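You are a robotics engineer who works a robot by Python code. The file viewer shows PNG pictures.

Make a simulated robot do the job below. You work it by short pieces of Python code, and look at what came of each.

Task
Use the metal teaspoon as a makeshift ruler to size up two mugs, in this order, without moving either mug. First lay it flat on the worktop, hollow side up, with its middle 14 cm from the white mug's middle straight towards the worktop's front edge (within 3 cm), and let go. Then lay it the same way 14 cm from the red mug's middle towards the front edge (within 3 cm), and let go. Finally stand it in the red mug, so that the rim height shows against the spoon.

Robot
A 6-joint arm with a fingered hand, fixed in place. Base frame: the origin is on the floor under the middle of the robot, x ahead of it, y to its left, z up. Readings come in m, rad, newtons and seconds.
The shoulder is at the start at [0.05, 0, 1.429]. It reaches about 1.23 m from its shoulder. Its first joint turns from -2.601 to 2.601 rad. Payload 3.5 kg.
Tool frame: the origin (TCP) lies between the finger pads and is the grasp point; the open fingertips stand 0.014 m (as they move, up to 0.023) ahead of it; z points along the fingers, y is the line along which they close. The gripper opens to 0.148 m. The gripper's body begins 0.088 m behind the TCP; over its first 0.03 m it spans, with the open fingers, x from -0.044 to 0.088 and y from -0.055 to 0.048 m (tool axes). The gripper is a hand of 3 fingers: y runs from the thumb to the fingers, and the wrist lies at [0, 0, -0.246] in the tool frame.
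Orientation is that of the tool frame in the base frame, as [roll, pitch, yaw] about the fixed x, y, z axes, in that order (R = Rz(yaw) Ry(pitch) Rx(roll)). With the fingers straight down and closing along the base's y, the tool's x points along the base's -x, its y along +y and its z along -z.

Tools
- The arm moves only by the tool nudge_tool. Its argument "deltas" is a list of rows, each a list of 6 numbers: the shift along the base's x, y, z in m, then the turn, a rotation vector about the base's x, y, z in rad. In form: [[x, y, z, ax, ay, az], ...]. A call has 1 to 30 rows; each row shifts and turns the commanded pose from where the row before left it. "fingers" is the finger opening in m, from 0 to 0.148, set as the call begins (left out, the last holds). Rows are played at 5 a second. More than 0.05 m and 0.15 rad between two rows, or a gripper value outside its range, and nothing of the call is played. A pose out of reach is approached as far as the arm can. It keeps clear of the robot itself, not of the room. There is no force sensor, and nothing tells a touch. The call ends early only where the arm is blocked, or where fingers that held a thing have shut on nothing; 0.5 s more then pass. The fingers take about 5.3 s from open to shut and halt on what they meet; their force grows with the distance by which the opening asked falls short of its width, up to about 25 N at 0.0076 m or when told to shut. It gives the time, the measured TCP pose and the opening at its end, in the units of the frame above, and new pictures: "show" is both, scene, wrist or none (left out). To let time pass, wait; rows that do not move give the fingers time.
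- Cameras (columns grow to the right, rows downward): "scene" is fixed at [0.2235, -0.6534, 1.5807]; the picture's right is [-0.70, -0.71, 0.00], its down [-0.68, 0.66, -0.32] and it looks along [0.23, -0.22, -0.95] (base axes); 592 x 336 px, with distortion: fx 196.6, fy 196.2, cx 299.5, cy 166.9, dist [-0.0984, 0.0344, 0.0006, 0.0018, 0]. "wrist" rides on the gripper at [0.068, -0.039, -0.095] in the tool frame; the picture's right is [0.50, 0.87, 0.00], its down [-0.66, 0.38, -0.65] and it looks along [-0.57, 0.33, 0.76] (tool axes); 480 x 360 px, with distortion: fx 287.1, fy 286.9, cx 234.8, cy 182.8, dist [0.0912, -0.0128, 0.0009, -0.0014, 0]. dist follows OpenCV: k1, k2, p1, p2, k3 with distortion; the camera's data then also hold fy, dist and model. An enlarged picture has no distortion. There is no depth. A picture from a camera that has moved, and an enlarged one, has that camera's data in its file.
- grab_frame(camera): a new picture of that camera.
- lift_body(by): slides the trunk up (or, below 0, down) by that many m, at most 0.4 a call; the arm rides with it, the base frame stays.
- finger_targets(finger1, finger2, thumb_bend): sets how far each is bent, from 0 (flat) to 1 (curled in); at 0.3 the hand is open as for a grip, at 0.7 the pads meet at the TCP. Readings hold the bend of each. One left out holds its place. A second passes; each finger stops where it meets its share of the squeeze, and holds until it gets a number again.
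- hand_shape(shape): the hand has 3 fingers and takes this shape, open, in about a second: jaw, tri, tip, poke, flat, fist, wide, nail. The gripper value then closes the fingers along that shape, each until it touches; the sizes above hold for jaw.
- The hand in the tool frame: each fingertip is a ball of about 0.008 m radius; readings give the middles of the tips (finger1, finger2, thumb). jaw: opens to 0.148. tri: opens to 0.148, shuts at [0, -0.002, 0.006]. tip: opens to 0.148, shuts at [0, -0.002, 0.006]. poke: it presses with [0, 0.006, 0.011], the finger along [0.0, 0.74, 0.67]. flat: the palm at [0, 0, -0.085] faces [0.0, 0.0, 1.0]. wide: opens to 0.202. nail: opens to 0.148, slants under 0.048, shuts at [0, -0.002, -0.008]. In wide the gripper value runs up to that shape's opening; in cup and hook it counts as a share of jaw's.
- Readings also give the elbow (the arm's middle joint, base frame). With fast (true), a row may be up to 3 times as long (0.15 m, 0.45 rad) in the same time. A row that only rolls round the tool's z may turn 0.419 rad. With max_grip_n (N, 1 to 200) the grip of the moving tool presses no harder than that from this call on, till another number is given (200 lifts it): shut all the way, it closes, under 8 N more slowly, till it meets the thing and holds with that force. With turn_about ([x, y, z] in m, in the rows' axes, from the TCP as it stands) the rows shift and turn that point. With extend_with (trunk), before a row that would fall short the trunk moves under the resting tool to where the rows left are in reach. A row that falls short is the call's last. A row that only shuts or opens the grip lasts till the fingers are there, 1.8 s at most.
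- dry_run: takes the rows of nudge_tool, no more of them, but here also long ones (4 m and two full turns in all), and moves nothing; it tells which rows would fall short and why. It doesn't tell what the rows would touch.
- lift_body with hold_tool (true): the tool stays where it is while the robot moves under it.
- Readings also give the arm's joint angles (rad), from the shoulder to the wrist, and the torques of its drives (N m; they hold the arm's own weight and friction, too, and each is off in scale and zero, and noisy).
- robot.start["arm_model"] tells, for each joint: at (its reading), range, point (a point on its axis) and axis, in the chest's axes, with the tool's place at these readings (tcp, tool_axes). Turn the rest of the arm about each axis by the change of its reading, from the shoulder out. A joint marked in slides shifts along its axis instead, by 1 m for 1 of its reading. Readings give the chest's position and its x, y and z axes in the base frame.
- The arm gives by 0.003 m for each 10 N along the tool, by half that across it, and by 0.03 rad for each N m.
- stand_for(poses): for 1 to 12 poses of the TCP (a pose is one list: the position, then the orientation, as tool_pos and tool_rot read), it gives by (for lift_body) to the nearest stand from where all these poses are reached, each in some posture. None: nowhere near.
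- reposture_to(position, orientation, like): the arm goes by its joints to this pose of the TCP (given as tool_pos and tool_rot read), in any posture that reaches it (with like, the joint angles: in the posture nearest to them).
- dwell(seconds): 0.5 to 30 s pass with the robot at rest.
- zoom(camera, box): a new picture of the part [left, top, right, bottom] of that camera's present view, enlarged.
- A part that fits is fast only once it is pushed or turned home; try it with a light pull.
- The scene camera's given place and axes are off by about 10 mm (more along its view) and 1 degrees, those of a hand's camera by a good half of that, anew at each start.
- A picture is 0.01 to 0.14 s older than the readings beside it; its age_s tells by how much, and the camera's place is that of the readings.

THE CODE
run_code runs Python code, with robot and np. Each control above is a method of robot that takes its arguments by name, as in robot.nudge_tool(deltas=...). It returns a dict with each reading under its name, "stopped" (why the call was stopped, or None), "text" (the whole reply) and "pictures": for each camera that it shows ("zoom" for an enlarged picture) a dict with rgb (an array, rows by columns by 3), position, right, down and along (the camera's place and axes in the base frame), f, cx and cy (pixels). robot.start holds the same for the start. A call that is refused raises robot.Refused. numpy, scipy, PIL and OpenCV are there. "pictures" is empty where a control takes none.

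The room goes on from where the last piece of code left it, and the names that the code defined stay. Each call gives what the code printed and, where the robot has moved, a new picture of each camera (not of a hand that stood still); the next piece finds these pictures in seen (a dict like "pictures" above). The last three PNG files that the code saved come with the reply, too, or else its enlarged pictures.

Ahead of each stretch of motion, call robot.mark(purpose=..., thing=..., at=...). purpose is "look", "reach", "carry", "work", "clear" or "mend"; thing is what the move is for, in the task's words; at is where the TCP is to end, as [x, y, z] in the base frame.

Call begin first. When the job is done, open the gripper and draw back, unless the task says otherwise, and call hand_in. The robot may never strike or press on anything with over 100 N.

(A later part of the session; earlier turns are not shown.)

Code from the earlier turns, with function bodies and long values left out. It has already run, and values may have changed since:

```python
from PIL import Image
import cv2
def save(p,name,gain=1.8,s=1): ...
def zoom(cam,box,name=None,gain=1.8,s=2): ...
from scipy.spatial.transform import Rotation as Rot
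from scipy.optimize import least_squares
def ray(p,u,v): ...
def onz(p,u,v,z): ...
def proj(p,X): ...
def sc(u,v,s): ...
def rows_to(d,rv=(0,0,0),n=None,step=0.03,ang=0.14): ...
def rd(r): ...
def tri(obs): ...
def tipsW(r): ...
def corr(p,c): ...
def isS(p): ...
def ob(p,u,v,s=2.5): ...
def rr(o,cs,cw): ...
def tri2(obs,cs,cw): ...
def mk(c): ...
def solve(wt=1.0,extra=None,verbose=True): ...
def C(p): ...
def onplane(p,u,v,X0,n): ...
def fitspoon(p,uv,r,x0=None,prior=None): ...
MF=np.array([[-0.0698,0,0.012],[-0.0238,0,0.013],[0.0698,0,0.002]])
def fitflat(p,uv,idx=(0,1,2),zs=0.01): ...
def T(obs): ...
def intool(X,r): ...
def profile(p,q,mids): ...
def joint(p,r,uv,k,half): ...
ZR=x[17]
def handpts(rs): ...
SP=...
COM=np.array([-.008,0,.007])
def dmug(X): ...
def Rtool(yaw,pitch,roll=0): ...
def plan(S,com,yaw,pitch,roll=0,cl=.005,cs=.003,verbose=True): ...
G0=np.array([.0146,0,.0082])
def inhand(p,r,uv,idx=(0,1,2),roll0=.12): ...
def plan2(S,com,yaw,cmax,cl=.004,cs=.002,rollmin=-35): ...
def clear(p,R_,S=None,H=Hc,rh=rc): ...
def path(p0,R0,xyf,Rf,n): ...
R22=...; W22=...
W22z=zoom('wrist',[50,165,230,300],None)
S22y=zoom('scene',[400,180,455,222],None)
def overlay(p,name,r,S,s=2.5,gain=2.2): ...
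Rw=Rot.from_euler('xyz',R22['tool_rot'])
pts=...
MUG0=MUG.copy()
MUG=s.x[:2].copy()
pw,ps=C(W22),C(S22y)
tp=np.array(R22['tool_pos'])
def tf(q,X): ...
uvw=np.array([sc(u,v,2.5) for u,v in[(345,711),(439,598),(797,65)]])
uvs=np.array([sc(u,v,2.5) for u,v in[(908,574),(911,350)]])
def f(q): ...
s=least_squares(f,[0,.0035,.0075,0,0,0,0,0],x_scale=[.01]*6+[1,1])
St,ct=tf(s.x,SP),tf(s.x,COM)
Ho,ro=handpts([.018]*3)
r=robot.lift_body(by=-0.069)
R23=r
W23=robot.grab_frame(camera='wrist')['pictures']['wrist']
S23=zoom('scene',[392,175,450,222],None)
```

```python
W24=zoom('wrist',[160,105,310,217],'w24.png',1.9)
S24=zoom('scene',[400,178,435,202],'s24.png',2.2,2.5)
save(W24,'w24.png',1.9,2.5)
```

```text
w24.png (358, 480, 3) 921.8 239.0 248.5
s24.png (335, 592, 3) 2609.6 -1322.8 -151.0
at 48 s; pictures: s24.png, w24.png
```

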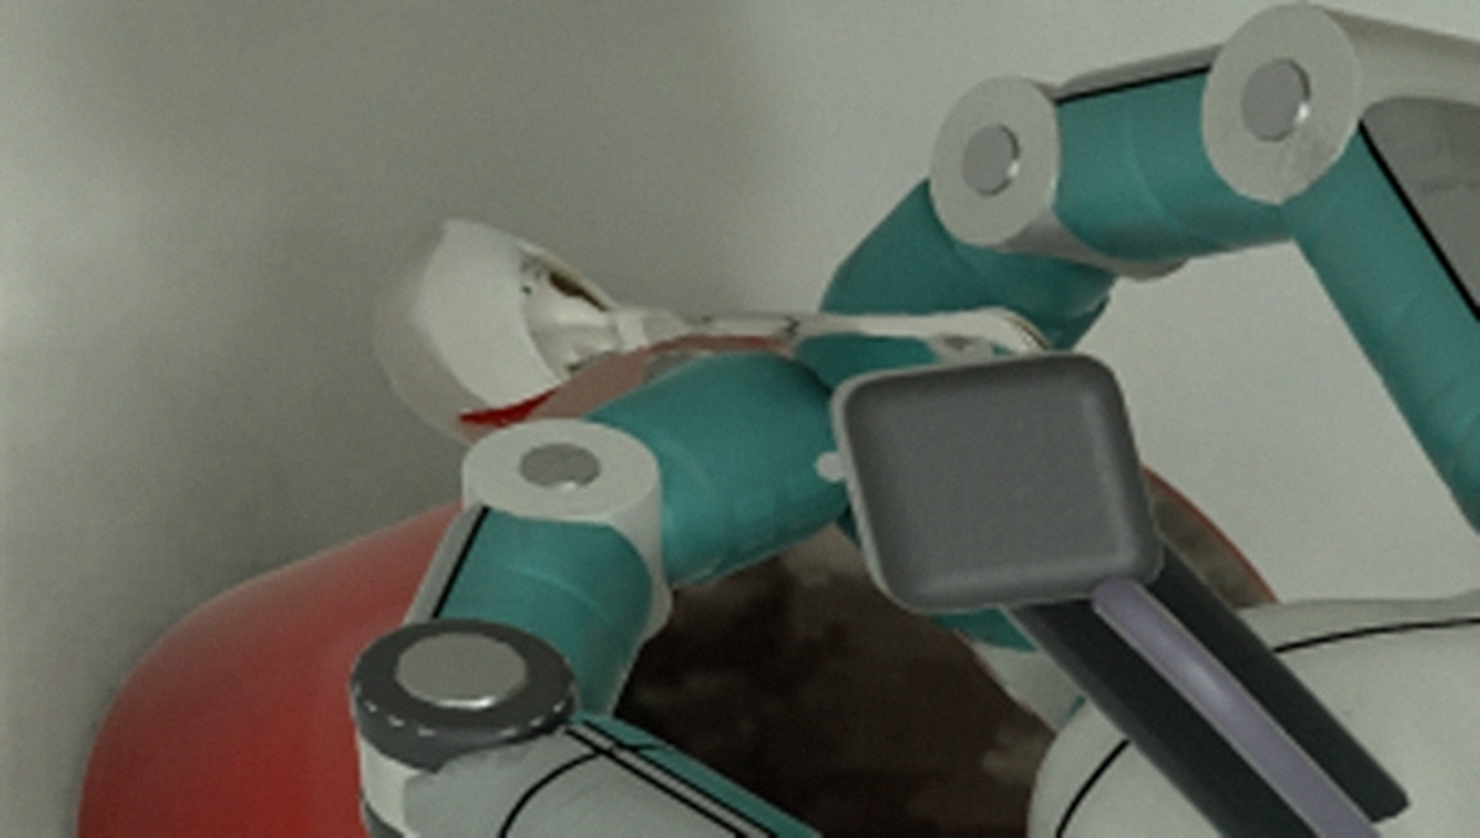

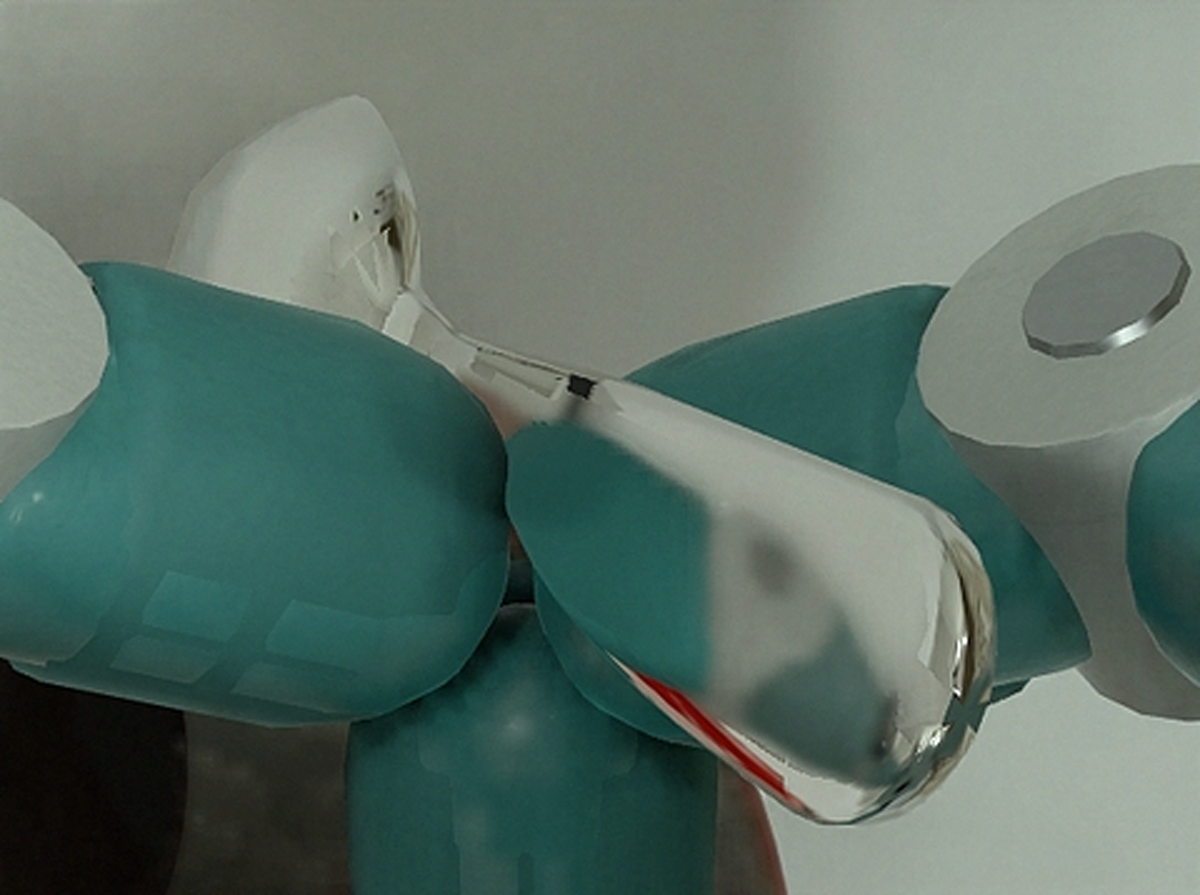

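```python
Rw=Rot.from_euler('xyz',R23['tool_rot']); tp=np.array(R23['tool_pos'])
MUG=(MUG+MUG0)/2
tw=tipsW(R23); print('tips rel mug',tw-np.r_[MUG,ZR])
for nm,o in dict(neck=[(W24,402,308),(S24,622,335)],side=[(W24,357,97),(S24,455,220)],thumbcap=[(W23,371,348),(S24,559,465)],f1cap=[(W24,1103,289),(S24,988,160)]).items():
    X,e_=T(o); print(nm,X-np.r_[MUG,ZR],e_,intool(X,R23))
MP=np.array([[-0.0238,0,0.013],[0.0698,0,0.002],[-.047,.0145,.012],[-.047,-.0145,.012],[-.0698,0,.012]])
pinch=(tw[0]+tw[2])/2
def fit2(obs,pinch,verbose=True):
    best=[]
    for k in range(30):
        def f(q):
            R_=Rot.from_rotvec(q[3:6]); res=[]
            for p,X,uv,sg in obs: res+=list((proj(C(p),R_.apply(X)+q[:3])[0]-sc(*uv,2.5))/sg)
            g=np.array([q[6],0,np.interp(q[6],SP[7:,0],SP[7:,2])])
            return np.r_[res,(R_.apply(g)+q[:3]-pinch)/.002,(q[6]-.017)/.01]
        R_=Rot.from_euler('z',np.random.uniform(0,6.3))*Rot.from_euler('y',-np.pi/2)
        s=least_squares(f,np.r_[pinch-[0,0,.015],R_.as_rotvec(),.017],x_scale=.01); best.append(s)
    s=min(best,key=lambda s:s.cost); q=s.x; print('cost',s.cost,'s',q[6],s.fun)
    return Rot.from_rotvec(q[3:6]),q[:3]
for side in (2,3):
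    Rs,ps_=fit2([(W24,MP[0],(402,308),4),(S24,MP[0],(622,335),8),(W24,MP[1],(935,705),10),(W24,MP[side],(357,97),5),(S24,MP[side],(455,220),10)],pinch)
    X=Rs.apply(SP)+ps_; print(side,'axis',Rs.as_matrix()[:,0],'hollow',Rs.as_matrix()[:,2]); print(np.c_[X-np.r_[MUG,ZR],dmug(X)[0]][[0,1,2,3,4,5,7,8,9,10,11,-1]])
```

```text
tips rel mug [[ 0.035  -0.0185  0.025 ]
 [ 0.0258 -0.0126  0.0157]
 [ 0.0378 -0.0045  0.0157]]
neck [ 0.0426 -0.0262 -0.0188] [0.0002, 0.0002] [-0.0129 -0.0032  0.0292]
side [ 0.0559 -0.0353 -0.0392] [0.0005, 0.0005] [-0.0141 -0.0075  0.0548]
thumbcap [0.0515 0.015  0.024 ] [0.0006, 0.0006] [ 0.0105 -0.0313 -0.0186]
f1cap [ 0.0463 -0.0267  0.0432] [0.0001, 0.0001] [ 0.0299  0.0103 -0.0138]
cost 5.54515709454838 s 0.02045428088926755 [-0.2619  1.5384  0.0659  0.1274 -0.1493  0.1227  0.3005 -1.1218 -0.7025 -0.107   2.2177 -1.283   0.2445  0.3454]
2 axis [-0.031   0.4307  0.902 ] hollow [-0.1147  0.8949 -0.4313]
[[ 0.043  -0.0483 -0.0628  0.0264]
 [ 0.0536 -0.0428 -0.0542  0.0302]
 [ 0.0318 -0.0454 -0.0537  0.0169]
 [ 0.0566 -0.0359 -0.0407  0.0283]
 [ 0.0278 -0.0393 -0.0401  0.0094]
 [ 0.0435 -0.0475 -0.0357  0.0255]
 [ 0.0415 -0.0277 -0.0219  0.0106]
 [ 0.0409 -0.0203 -0.0099  0.0061]
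 [ 0.0408 -0.0177  0.0021  0.0059]
 [ 0.0408 -0.0164  0.0093  0.0109]
 [ 0.0408 -0.0149  0.0174  0.0182]
 [ 0.0398  0.003   0.0676  0.0677]]
cost 4.648995819776914 s 0.024500619941502263 [ 0.0088  1.492  -0.2393 -0.0345 -0.1169  0.1418  0.2215 -0.924  -1.0375 -0.179   1.941  -0.7827  0.1605  0.7501]
3 axis [-0.0689  0.2097  0.9753] hollow [-0.359  -0.9174  0.1719]
[[ 0.0446 -0.0383 -0.0703  0.0207]
 [ 0.0337 -0.0325 -0.0622  0.0086]
 [ 0.0542 -0.04   -0.0592  0.029 ]
 [ 0.0294 -0.0282 -0.0481  0.0021]
 [ 0.0564 -0.038  -0.0441  0.0293]
 [ 0.0468 -0.023  -0.048   0.0136]
 [ 0.0411 -0.0296 -0.0254  0.0115]
 [ 0.0396 -0.028  -0.0115  0.009 ]
 [ 0.0398 -0.023  -0.0003  0.0063]
 [ 0.04   -0.0196  0.0062  0.0087]
 [ 0.0402 -0.016   0.0136  0.0146]
 [ 0.0386  0.0002  0.0644  0.0644]]
at 48 s; pictures: none, as the robot has not moved
```

```python
robot.mark(purpose='mend',thing='metal teaspoon, swung round in the pinch',at=[float(a) for a in tp])
A=zoom('wrist',[175,112,295,212],None)
r=robot.dwell(seconds=0.5); rd(r)
B=zoom('wrist',[175,112,295,212],None)
ga,gb=[cv2.GaussianBlur(cv2.cvtColor(p['rgb'],cv2.COLOR_RGB2GRAY).astype(np.float32),(0,0),1) for p in(A,B)]
gb*=ga.mean()/gb.mean()
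Image.fromarray(cv2.resize(np.clip(128+8*(gb-ga),0,255).astype(np.uint8),None,fx=2.5,fy=2.5)).save('diff.png')
save(B,'b.png',2.2,2.5)
Bz=zoom('wrist',[195,145,255,190],'bz.png',2.6,2.5)
```

```text
None (358, 480, 3) 1031.8 239.0 253.3
{'stopped': None, 't': 48.9, 'tool_pos': [0.0261, -1.0485, 0.9869], 'tool_rot': [2.822, -0.698, -0.344], 'finger_gap': 0.0054, 'bend': [0.74, 0.75, 0.62], 'fingertips': [[0.0079, 0.005, -0.0101], [-0.0062, 0.0026, -0.0106], [0.0003, -0.0102, -0.0091]], 'joint angles': [1.719, 0.0, 0.248, 0.248, 0.637, -1.127, 0.166], 'joint torques': [-0.02, -0.11, 0.53, -0.07, 0.46, 0.35, 0.04], 'chest position': [0.0008, -0.0, 1.1664]}
None (358, 480, 3) 1031.8 239.0 253.3
bz.png (358, 480, 3) 2287.6 317.3 300.8
at 49 s; pictures: scene, wrist, diff.png, b.png, bz.png
```

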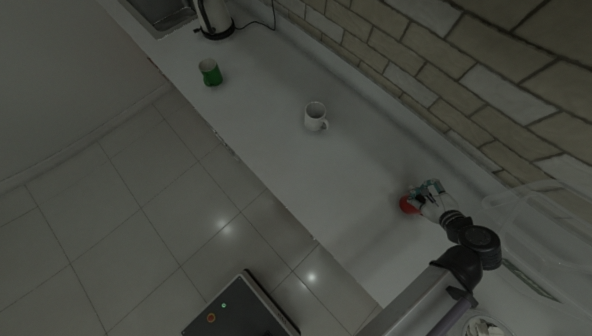

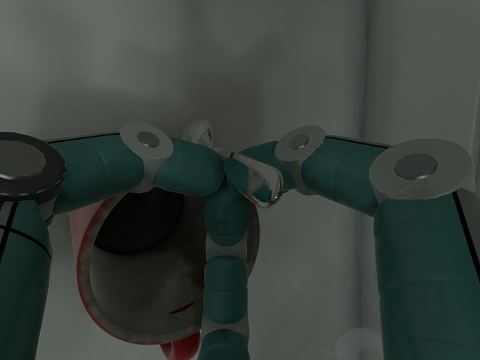

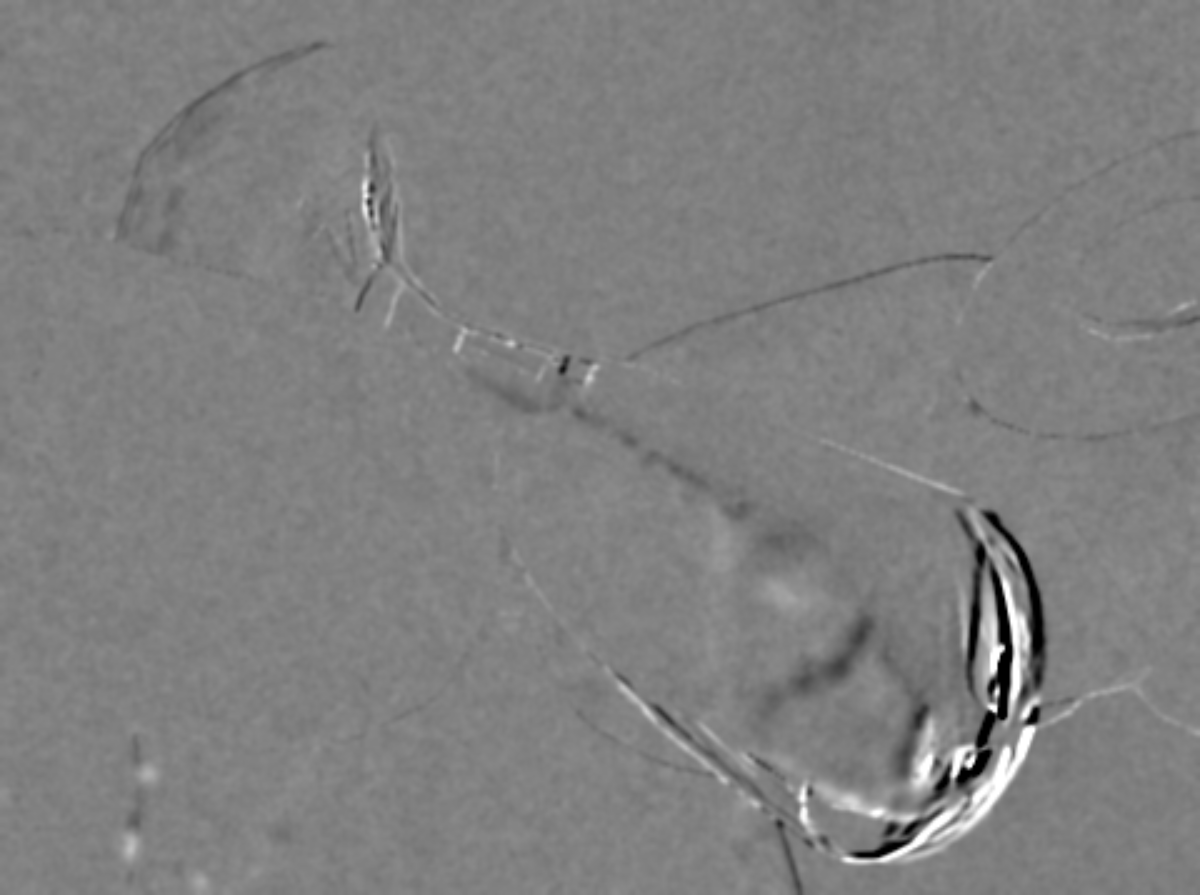

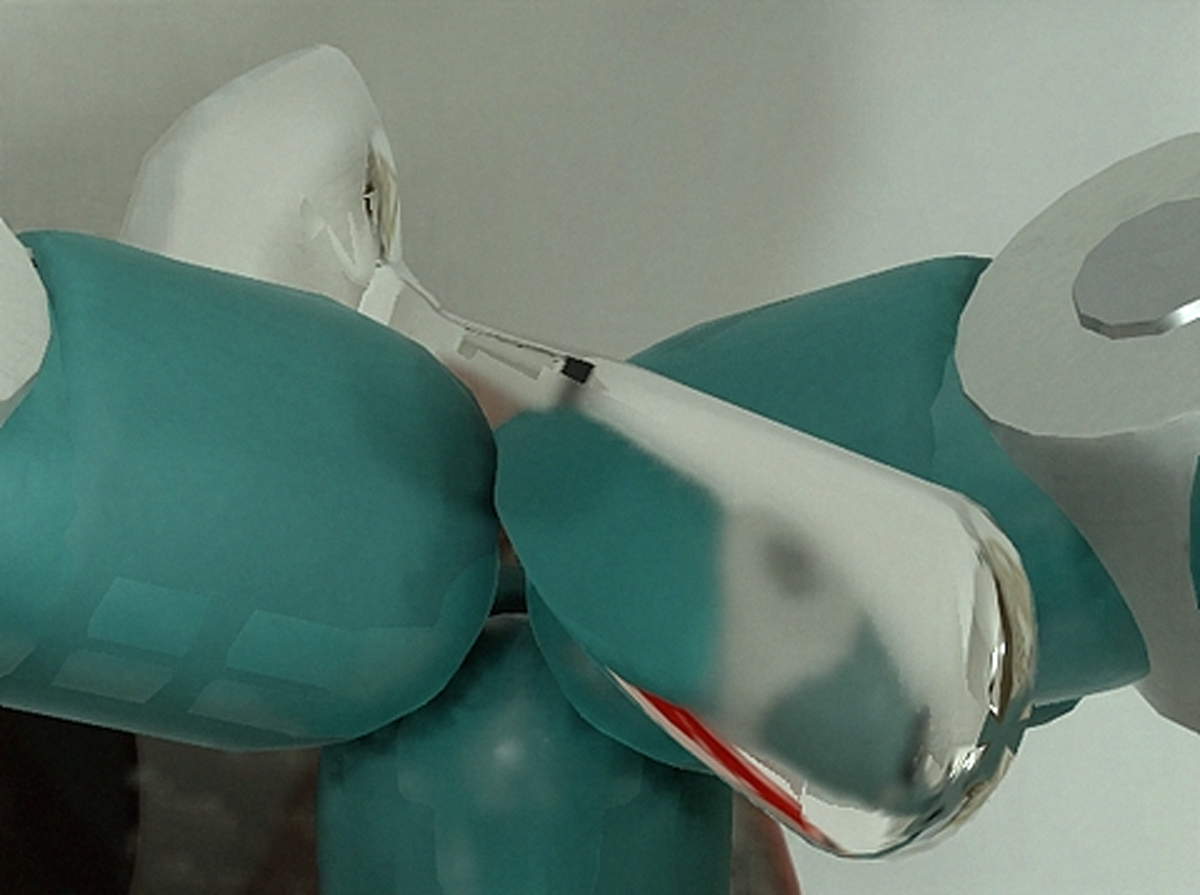

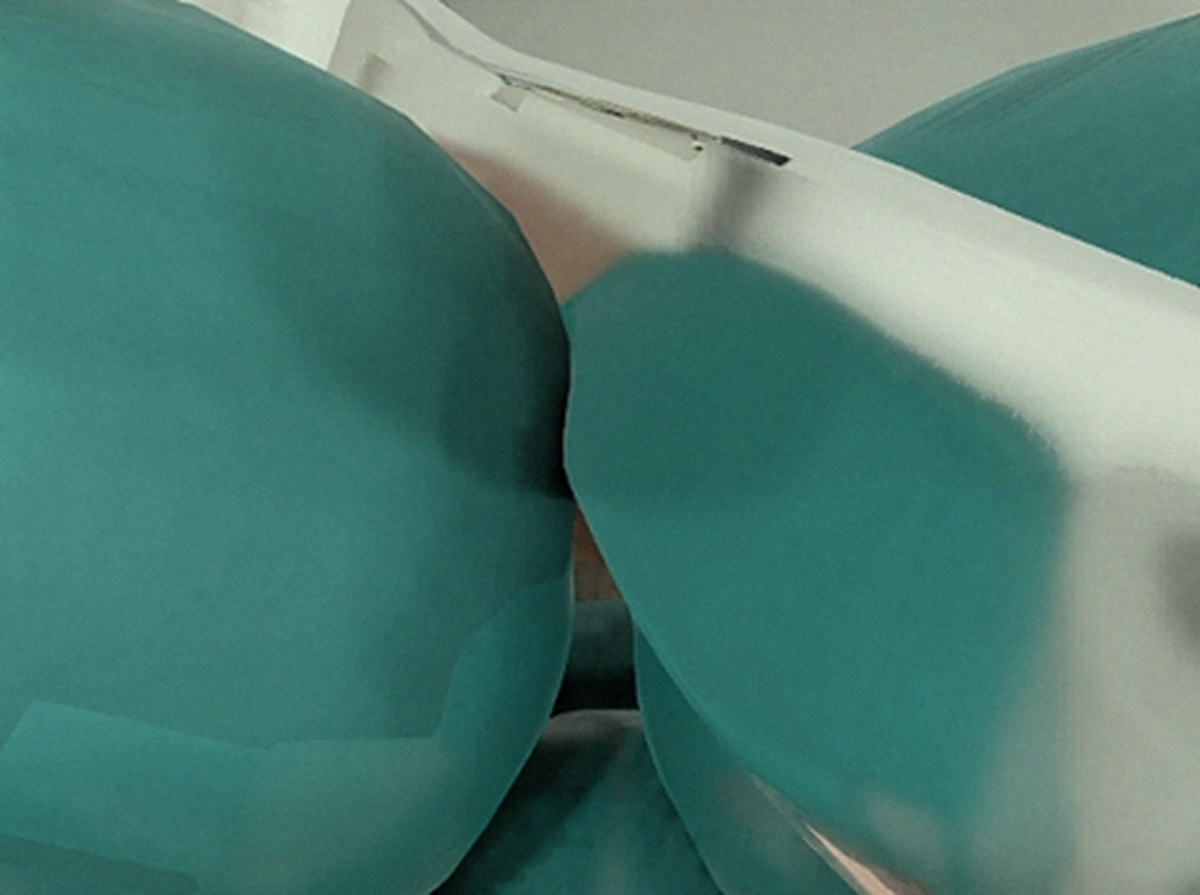

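```python
robot.mark(purpose='mend',thing='metal teaspoon, back over the red mug',at=[0.026,-1.048,1.072])
St=intool(Rs.apply(SP)+ps_,R23); ct=intool(Rs.apply(COM)+ps_,R23)
r=robot.lift_body(by=0.085); rd(r); R25=r
W25=zoom('wrist',[160,105,310,217],'w25.png',1.9,2.5)
S25=zoom('scene',[395,160,460,218],'s25.png',2.2,2.5)
```

```text
{'stopped': None, 't': 50.4, 'tool_pos': [0.0266, -1.0479, 1.0726], 'tool_rot': [2.818, -0.698, -0.343], 'finger_gap': 0.0054, 'bend': [0.74, 0.75, 0.62], 'fingertips': [[0.0079, 0.0045, -0.0092], [-0.0062, 0.0026, -0.0106], [0.0003, -0.0102, -0.0091]], 'joint angles': [1.719, 0.0, 0.248, 0.248, 0.637, -1.127, 0.166], 'joint torques': [0.64, -0.1, -0.15, -0.27, 0.53, 0.43, 0.0], 'chest position': [-0.0005, 0.0004, 1.2523]}
w25.png (358, 480, 3) 921.8 239.0 248.5
s25.png (335, 592, 3) 1070.8 -430.7 40.2
at 50 s; pictures: scene, wrist, w25.png, s25.png
```

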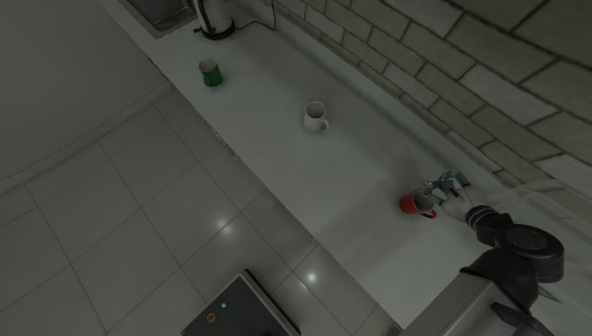

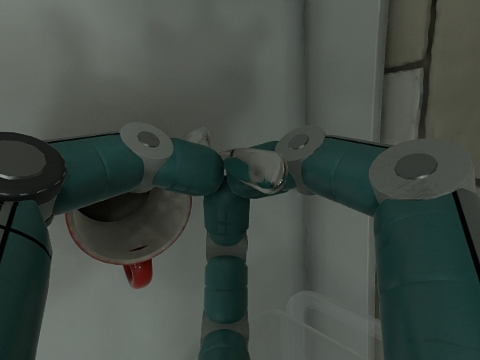

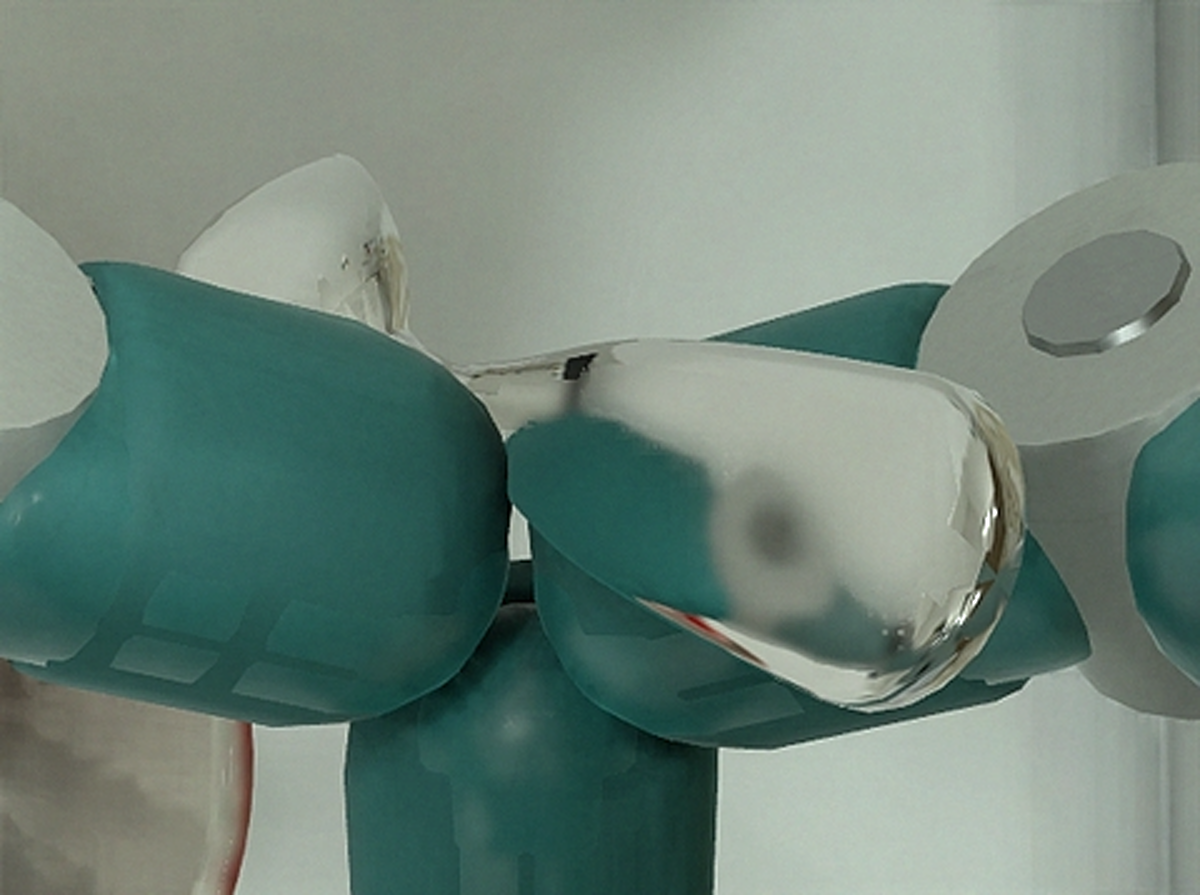

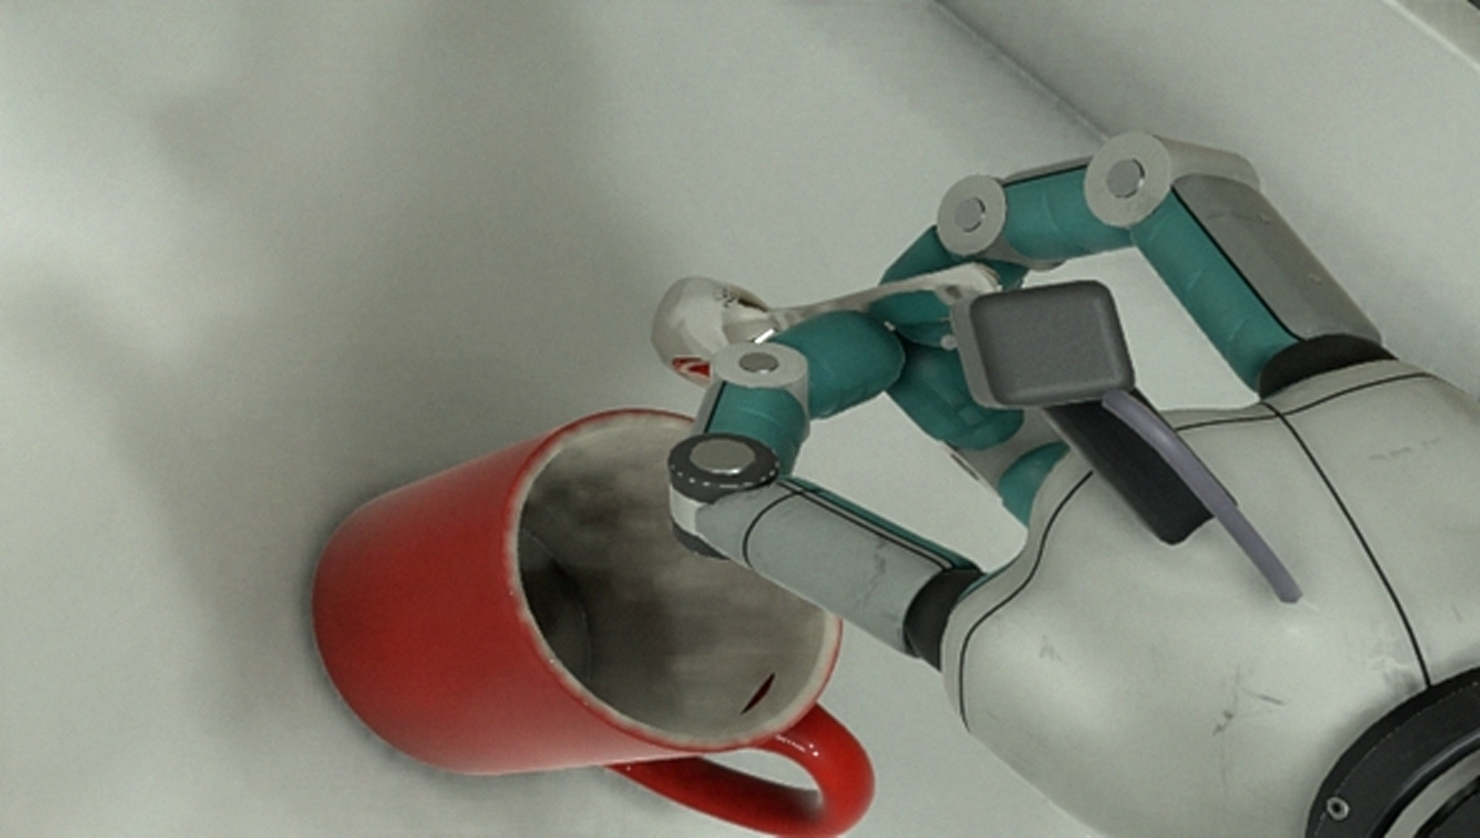

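```python
Rw=Rot.from_euler('xyz',R25['tool_rot']); tp=np.array(R25['tool_pos']); tw=tipsW(R25); pinch=(tw[0]+tw[2])/2
Rs,ps_=fit2([(W25,MP[0],(392,350),6),(S25,MP[0],(772,325),5),(W25,MP[1],(968,570),10),(W25,MP[3],(338,155),5),(S25,MP[3],(697,277),6)],pinch)
X=Rs.apply(SP)+ps_; print('axis',Rs.as_matrix()[:,0]); print((X-np.r_[MUG,ZR])[[0,3,4,5,7,11,-1]])
St=intool(X,R25); ct=intool(Rs.apply(COM)+ps_,R25)
Hc,rc=handpts([.009,.007,.0105]); Ho,ro=handpts([.016]*3)
out=[]
for dx in np.arange(-.06,-.01,.005):
  for dy in np.arange(.005,.055,.005):
    xy=tp[:2]+[dx,dy]
    if min(clear(np.r_[xy,z],Rw)[1] for z in (1.05,1.03,1.0,.99))<.006: continue
    for z in np.arange(1.03,.97,-.001):
        if min(clear(np.r_[xy,z],Rw,H=Hc,rh=rc)[0],clear(np.r_[xy,z],Rw,H=Ho,rh=ro)[0])<.004: break
    out.append((z+.001,dx,dy,clear(np.r_[xy,z],Rw)[1],*(Rw.apply(St[0])+np.r_[xy,z+.001]-np.r_[MUG,.888])))
print(np.array(sorted(out)))
```

```text
cost 4.3107539530918455 s 0.01978237330710764 [-0.001   1.4564  0.1898  0.0315 -0.0286  0.1884  0.26   -0.5328 -1.2512  0.2117  2.0547 -0.4006 -0.0754  0.2782]
axis [0.0102 0.1976 0.9802]
[[ 0.0387 -0.034   0.0186]
 [ 0.0253 -0.0243  0.042 ]
 [ 0.0526 -0.034   0.0437]
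 [ 0.0427 -0.019   0.0408]
 [ 0.0388 -0.0259  0.0637]
 [ 0.0411 -0.0128  0.1028]
 [ 0.0435  0.0028  0.1537]]
[[ 0.99   -0.05    0.035   0.0064 -0.0113  0.001   0.0236]
 [ 0.991  -0.05    0.015   0.0069 -0.0113 -0.019   0.0246]
 [ 0.991  -0.05    0.02    0.0083 -0.0113 -0.014   0.0246]
 [ 0.991  -0.05    0.025   0.0086 -0.0113 -0.009   0.0246]
 [ 0.991  -0.05    0.03    0.008  -0.0113 -0.004   0.0246]
 [ 0.991  -0.045   0.035   0.0109 -0.0063  0.001   0.0246]
 [ 0.991  -0.045   0.04    0.0081 -0.0063  0.006   0.0246]
 [ 0.991  -0.04    0.045   0.0071 -0.0013  0.011   0.0246]
 [ 0.992  -0.045   0.025   0.0136 -0.0063 -0.009   0.0256]
 [ 0.992  -0.045   0.03    0.0128 -0.0063 -0.004   0.0256]
 [ 0.992  -0.04    0.04    0.0118 -0.0013  0.006   0.0256]
 [ 0.992  -0.035   0.045   0.0062  0.0037  0.011   0.0256]
 [ 0.993  -0.045   0.01    0.0069 -0.0063 -0.024   0.0266]
 [ 0.993  -0.045   0.015   0.0116 -0.0063 -0.019   0.0266]
 [ 0.993  -0.045   0.02    0.0132 -0.0063 -0.014   0.0266]
 [ 0.993  -0.04    0.03    0.0176 -0.0013 -0.004   0.0266]
 [ 0.993  -0.04    0.035   0.0152 -0.0013  0.001   0.0266]
 [ 0.993  -0.035   0.04    0.0109  0.0037  0.006   0.0266]
 [ 0.994  -0.04    0.015   0.0103 -0.0013 -0.019   0.0276]
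 [ 0.994  -0.04    0.02    0.0146 -0.0013 -0.014   0.0276]
 [ 0.994  -0.04    0.025   0.0179 -0.0013 -0.009   0.0276]
 [ 0.994  -0.035   0.03    0.0154  0.0037 -0.004   0.0276]
 [ 0.994  -0.035   0.035   0.0156  0.0037  0.001   0.0276]
 [ 0.994  -0.03    0.04    0.0088  0.0087  0.006   0.0276]
 [ 0.995  -0.035   0.015   0.0075  0.0037 -0.019   0.0286]
 [ 0.995  -0.035   0.02    0.0109  0.0037 -0.014   0.0286]
 [ 0.995  -0.035   0.025   0.0137  0.0037 -0.009   0.0286]
 [ 0.995  -0.03    0.02    0.0068  0.0087 -0.014   0.0286]
 [ 0.995  -0.03    0.025   0.0091  0.0087 -0.009   0.0286]
 [ 0.995  -0.03    0.03    0.0105  0.0087 -0.004   0.0286]
 [ 0.995  -0.03    0.035   0.0108  0.0087  0.001   0.0286]]
at 50 s; pictures: none, as the robot has not moved
```

```python
robot.mark(purpose='mend',thing='metal teaspoon, back over the red mug',at=[-0.017,-1.021,1.072])
r=robot.nudge_tool(deltas=rows_to([-0.043,0.027,0],step=0.0105)); rd(r); R26=r
W26=zoom('wrist',[160,105,310,217],'w26.png',1.9,2.5)
S26=zoom('scene',[395,170,460,228],'s26.png',2.2,2.5)
```

```text
{'stopped': None, 't': 52.1, 'tool_pos': [-0.0166, -1.0211, 1.0726], 'tool_rot': [2.818, -0.697, -0.344], 'finger_gap': 0.005, 'bend': [0.74, 0.75, 0.62], 'fingertips': [[0.0073, 0.0044, -0.0095], [-0.0062, 0.0026, -0.0106], [0.0003, -0.0102, -0.0091]], 'joint angles': [1.772, 0.0, 0.237, 0.237, 0.654, -1.159, 0.12], 'joint torques': [0.0, -0.12, 0.56, 0.18, 0.52, 0.23, 0.03], 'chest position': [-0.0005, 0.0005, 1.2524]}
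w26.png (358, 480, 3) 921.8 239.0 248.5
s26.png (335, 592, 3) 1069.3 -430.3 -17.4
at 52 s; pictures: scene, wrist, w26.png, s26.png
```

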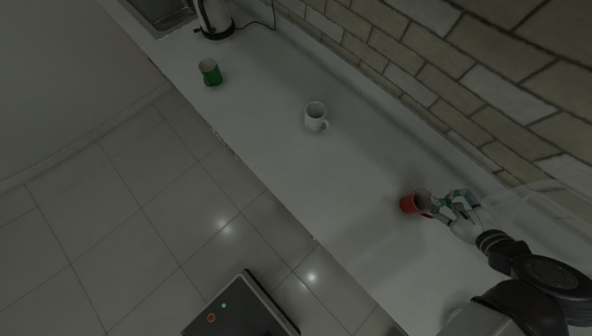

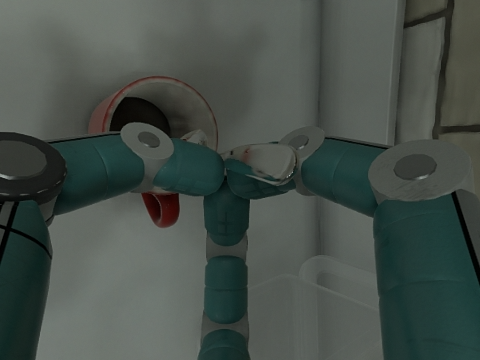

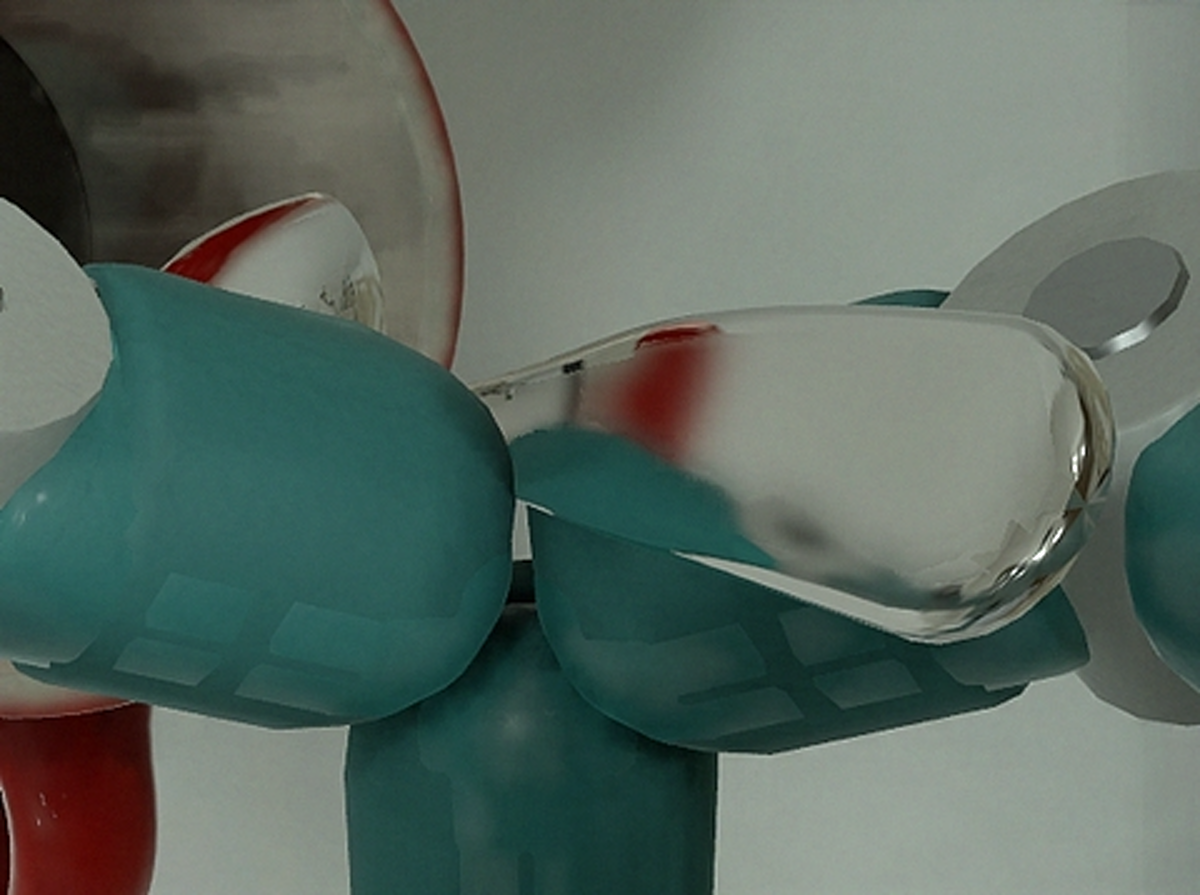

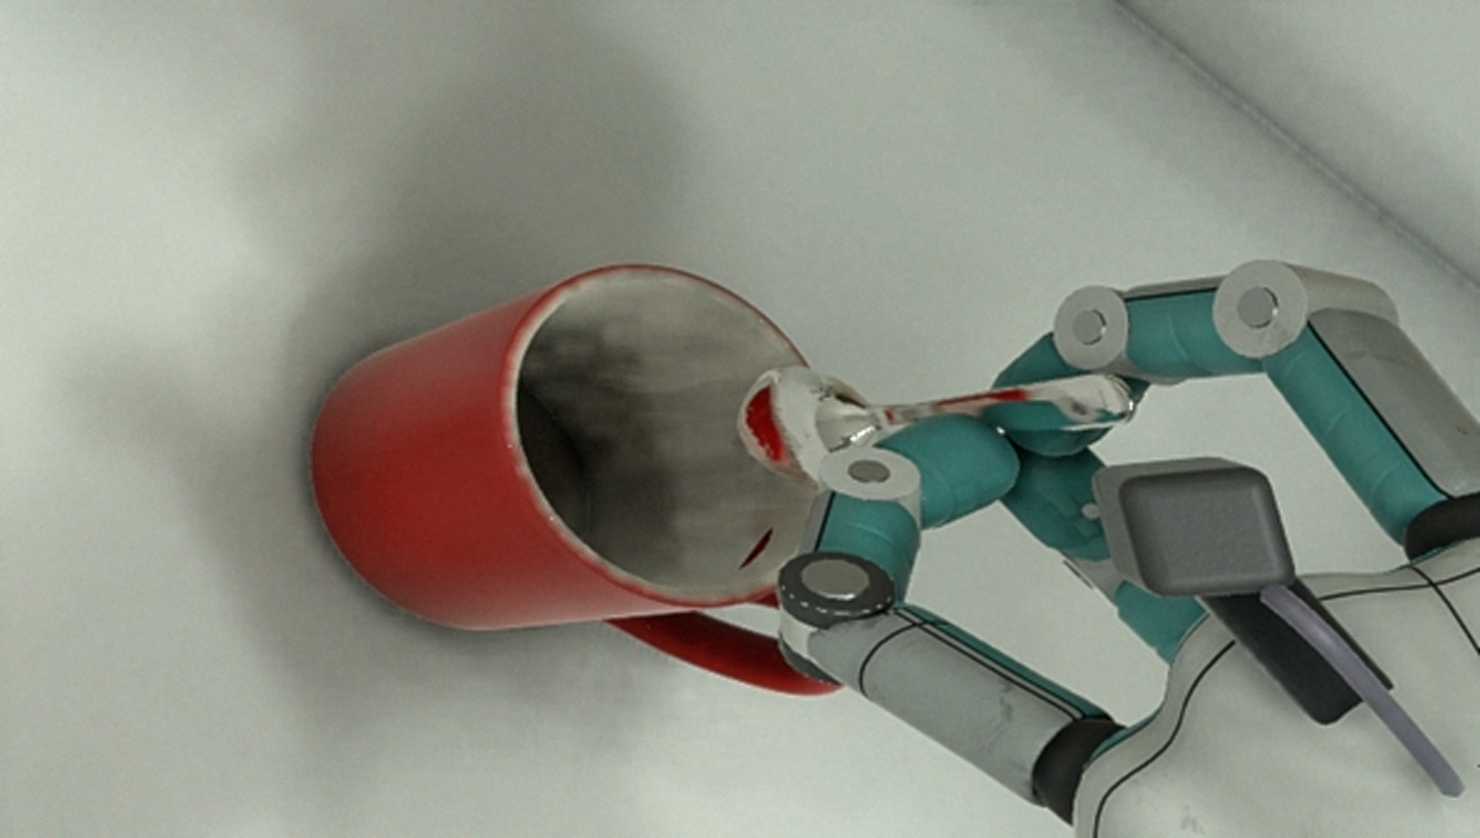

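```python
Rw=Rot.from_euler('xyz',R26['tool_rot']); tp=np.array(R26['tool_pos']); tw=tipsW(R26); pinch=(tw[0]+tw[2])/2+[.003,0,0]
Rs,ps_=fit2([(S26,MP[0],(874,420),5),(W26,MP[1],(1060,500),10),(S26,MP[1],(1131,402),5),(W26,MP[3],(316,193),5),(S26,MP[3],(790,367),6)],pinch)
X=Rs.apply(SP)+ps_; print('axis',Rs.as_matrix()[:,0]); print((X-np.r_[MUG,ZR])[[0,3,4,5,7,11,-1]])
St=intool(X,R26); pt=intool(pinch,R26); Xrel=X-pinch
pts=np.array([onz(C(W26),*sc(*uv,2.5),ZR-.001) for uv in [(392,0),(443,110),(465,250),(455,360),(60,717),(130,706)]]+[onz(C(seen['wrist']),*uv,ZR-.001) for uv in [(155,76),(118,91),(103,125)]])
s=least_squares(lambda c:np.hypot(*(pts[:,:2]-c[:2]).T)-c[2],[*MUG,.04]); print('mug (wrist)',s.x,MUG)
hp=np.array([[MUG[0]-a,MUG[1]+.001,b] for a,b in[(.042,.962),(.05,.965),(.06,.963),(.067,.956)]])
def hclear(p,R_):
    H=R_.apply(np.r_[Hc,Ho])+p; rh=np.r_[rc,ro]
    return min((dmug(H)[0]-rh).min(),(np.linalg.norm(H[:,None]-hp[None],axis=2).min(1)-rh-.007).min())
def sclear(p,R_):
    A_=R_.apply(St)+p; B_=R_.apply(pt)+p+Xrel
    return [min((dmug(Y)[0]-.0015).min(),(-dmug(Y)[1][:8]).min()-.002) for Y in(A_,B_)],[Y[:,2].min()-.888 for Y in(A_,B_)]
for pitch,roll in [(-40,-18),(-25,-18),(-25,-8),(-18,-18),(-18,-8),(-12,-14),(-12,-8),(-12,0),(-5,-5)]:
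    R_=Rtool(*np.radians([-20,pitch,roll])); out=[]
    for dx in np.arange(-.02,.025,.004):
      for dy in np.arange(-.02,.02,.004):
        xy=tp[:2]+[dx,dy]
        if min(sclear(np.r_[xy,.98],R_)[0])<.003: continue
        for z in np.arange(1.02,.95,-.001):
            if hclear(np.r_[xy,z-.001],R_)<.004: break
        a,b=sclear(np.r_[xy,z],R_); out.append((z,dx,dy,*a,*b))
    print(pitch,roll,np.array(sorted(out)[:1]))
```

```text
cost 0.8966121560621573 s 0.018203052627016304 [ 0.2385  0.4522  0.1523  0.0557 -0.3011  0.5923  0.1378  0.0908 -0.5946  0.1484  0.738  -0.3188 -0.0202  0.1203]
axis [0.0332 0.1529 0.9877]
[[-0.007  -0.002   0.0192]
 [-0.0188  0.0089  0.043 ]
 [ 0.0065 -0.0053  0.0444]
 [-0.0007  0.0112  0.0421]
 [-0.0059  0.0041  0.0646]
 [-0.0019  0.015   0.1043]
 [ 0.0026  0.0279  0.1558]]
mug (wrist) [-0.0097 -1.0315  0.0404] [-0.0105 -1.0311]
-40 -18 [[ 0.99   -0.008   0.004   0.0036  0.0036  0.0242  0.0243]]
-25 -18 [[0.985  0.016  0.012  0.0033 0.0049 0.0209 0.0188]]
-25 -8 [[ 0.985   0.02   -0.004   0.0117  0.0034  0.02    0.0198]]
-18 -18 [[0.985  0.02   0.008  0.0036 0.0037 0.0235 0.0184]]
-18 -8 [[ 0.981   0.016  -0.008   0.0082  0.004   0.0186  0.0154]]
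-12 -14 []
-12 -8 []
-12 0 []
-5 -5 []
at 52 s; pictures: none, as the robot has not moved
```

```python
zs=[z for z in np.arange(1.0,.98,-.001) if hclear(np.r_[tp[:2],z],Rw)>=.003]; zf=min(zs); print(zf,hclear(np.r_[tp[:2],zf],Rw),sclear(np.r_[tp[:2],zf],Rw))
robot.mark(purpose='carry',thing='metal teaspoon, into the red mug',at=[float(tp[0]),float(tp[1]),float(zf)])
r=robot.lift_body(by=float(zf-tp[2])); rd(r); R27=r
W27=robot.grab_frame(camera='wrist')['pictures']['wrist']; save(W27,'w27.png',2.2,2.5)
S27=zoom('scene',[392,175,452,228],'s27.png',2.2,2.5)
```

```text
0.992 0.003764203966683699 ([np.float64(0.01261414598414259), np.float64(0.01261414598414259)], [np.float64(0.026230781471721976), np.float64(0.026230781471721976)])
{'stopped': None, 't': 53.6, 'tool_pos': [-0.0167, -1.0223, 0.9931], 'tool_rot': [2.819, -0.698, -0.345], 'finger_gap': 0.005, 'bend': [0.74, 0.75, 0.62], 'fingertips': [[0.0073, 0.0044, -0.0095], [-0.0062, 0.0026, -0.0106], [0.0003, -0.0102, -0.0091]], 'joint angles': [1.77, 0.0, 0.237, 0.237, 0.656, -1.157, 0.12], 'joint torques': [0.08, -0.14, 0.43, 0.13, 0.43, 0.26, 0.08], 'chest position': [0.0001, 0.0, 1.1705]}
s27.png (335, 592, 3) 1169.8 -462.4 -49.4
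at 54 s; pictures: scene, wrist, w27.png, s27.png
```

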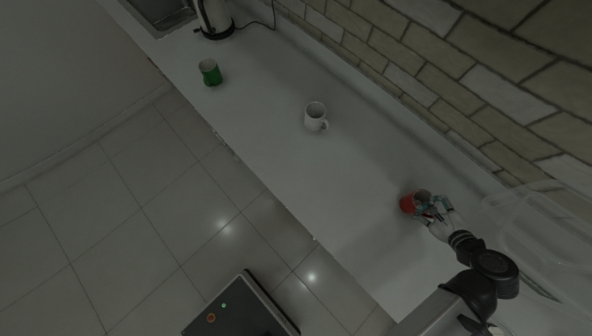

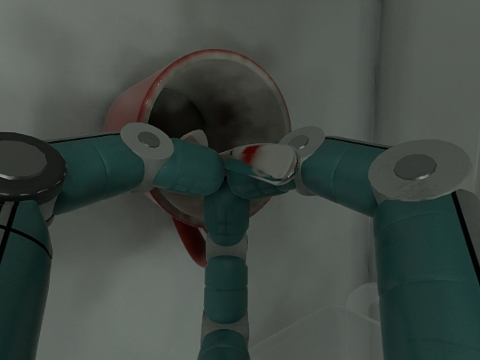

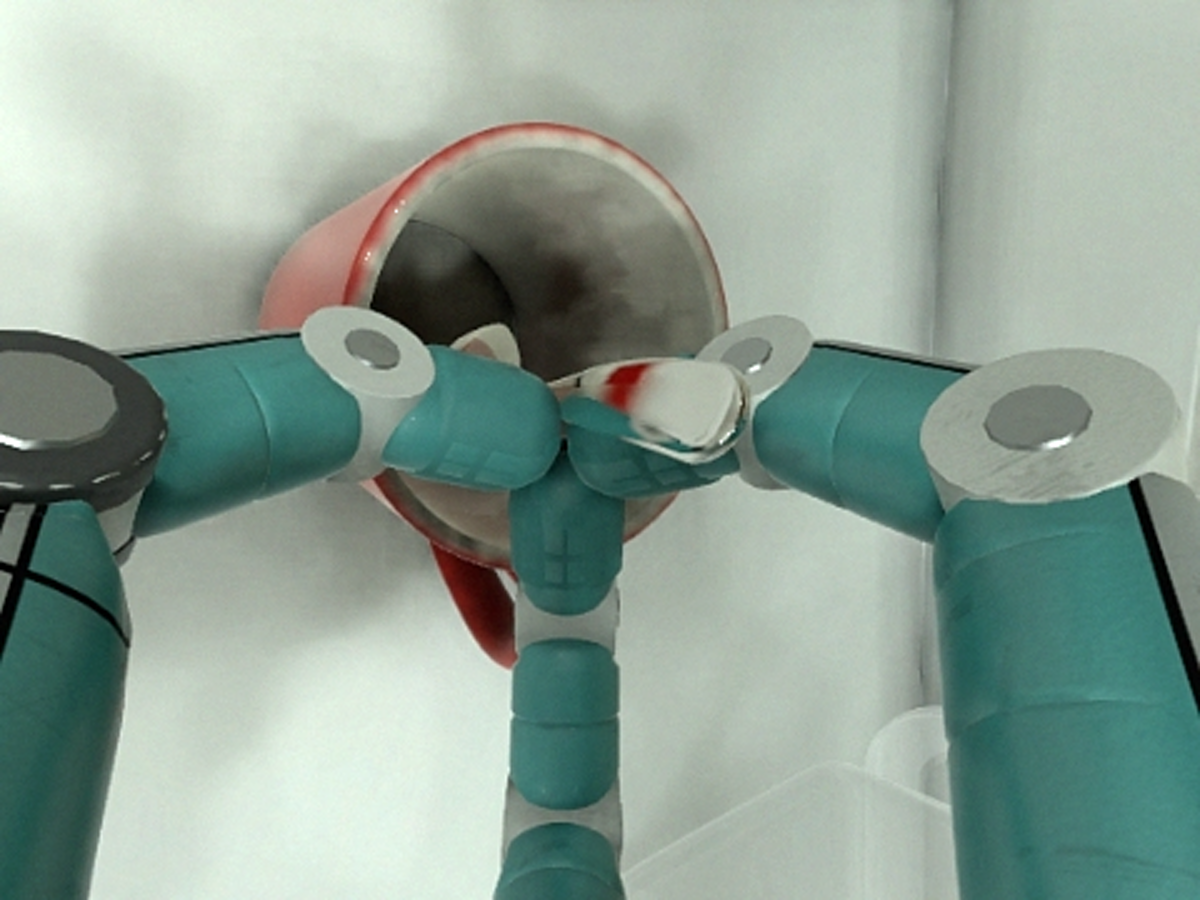

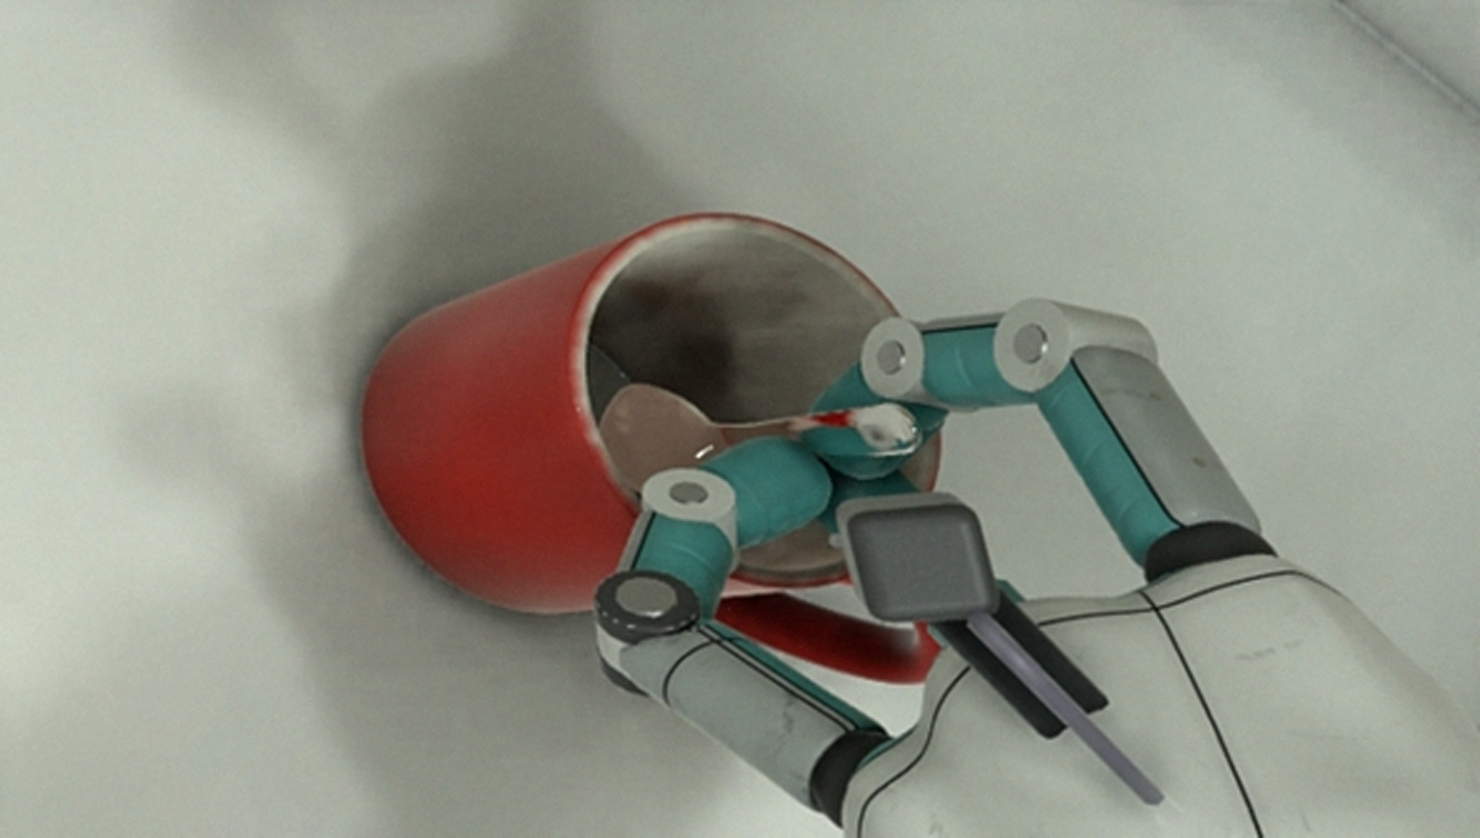

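```python
robot.mark(purpose='clear',thing='metal teaspoon, stood in the red mug',at=[-0.017,-1.022,1.09])
r=robot.nudge_tool(deltas=[[0]*6],fingers=0.017,show='wrist'); rd(r); R28=r
W28=r['pictures']['wrist']; save(W28,'w28.png',2.2,2.5)
S28=zoom('scene',[392,175,452,228],'s28.png',2.2,2.5)
```

```text
{'stopped': None, 't': 54.8, 'tool_pos': [-0.0167, -1.0223, 0.993], 'tool_rot': [2.818, -0.698, -0.345], 'finger_gap': 0.0162, 'bend': [0.71, 0.71, 0.59], 'fingertips': [[0.0135, 0.0089, -0.0088], [-0.0141, 0.0083, -0.0081], [0.0001, -0.0159, -0.008]], 'joint angles': [1.77, 0.0, 0.237, 0.237, 0.656, -1.159, 0.12], 'joint torques': [0.09, -0.13, 0.13, -0.09, 0.45, 0.31, 0.04], 'chest position': [0.0001, 0.0001, 1.1705]}
s28.png (335, 592, 3) 1169.8 -462.4 -49.4
at 55 s; pictures: scene, wrist, w28.png, s28.png
```

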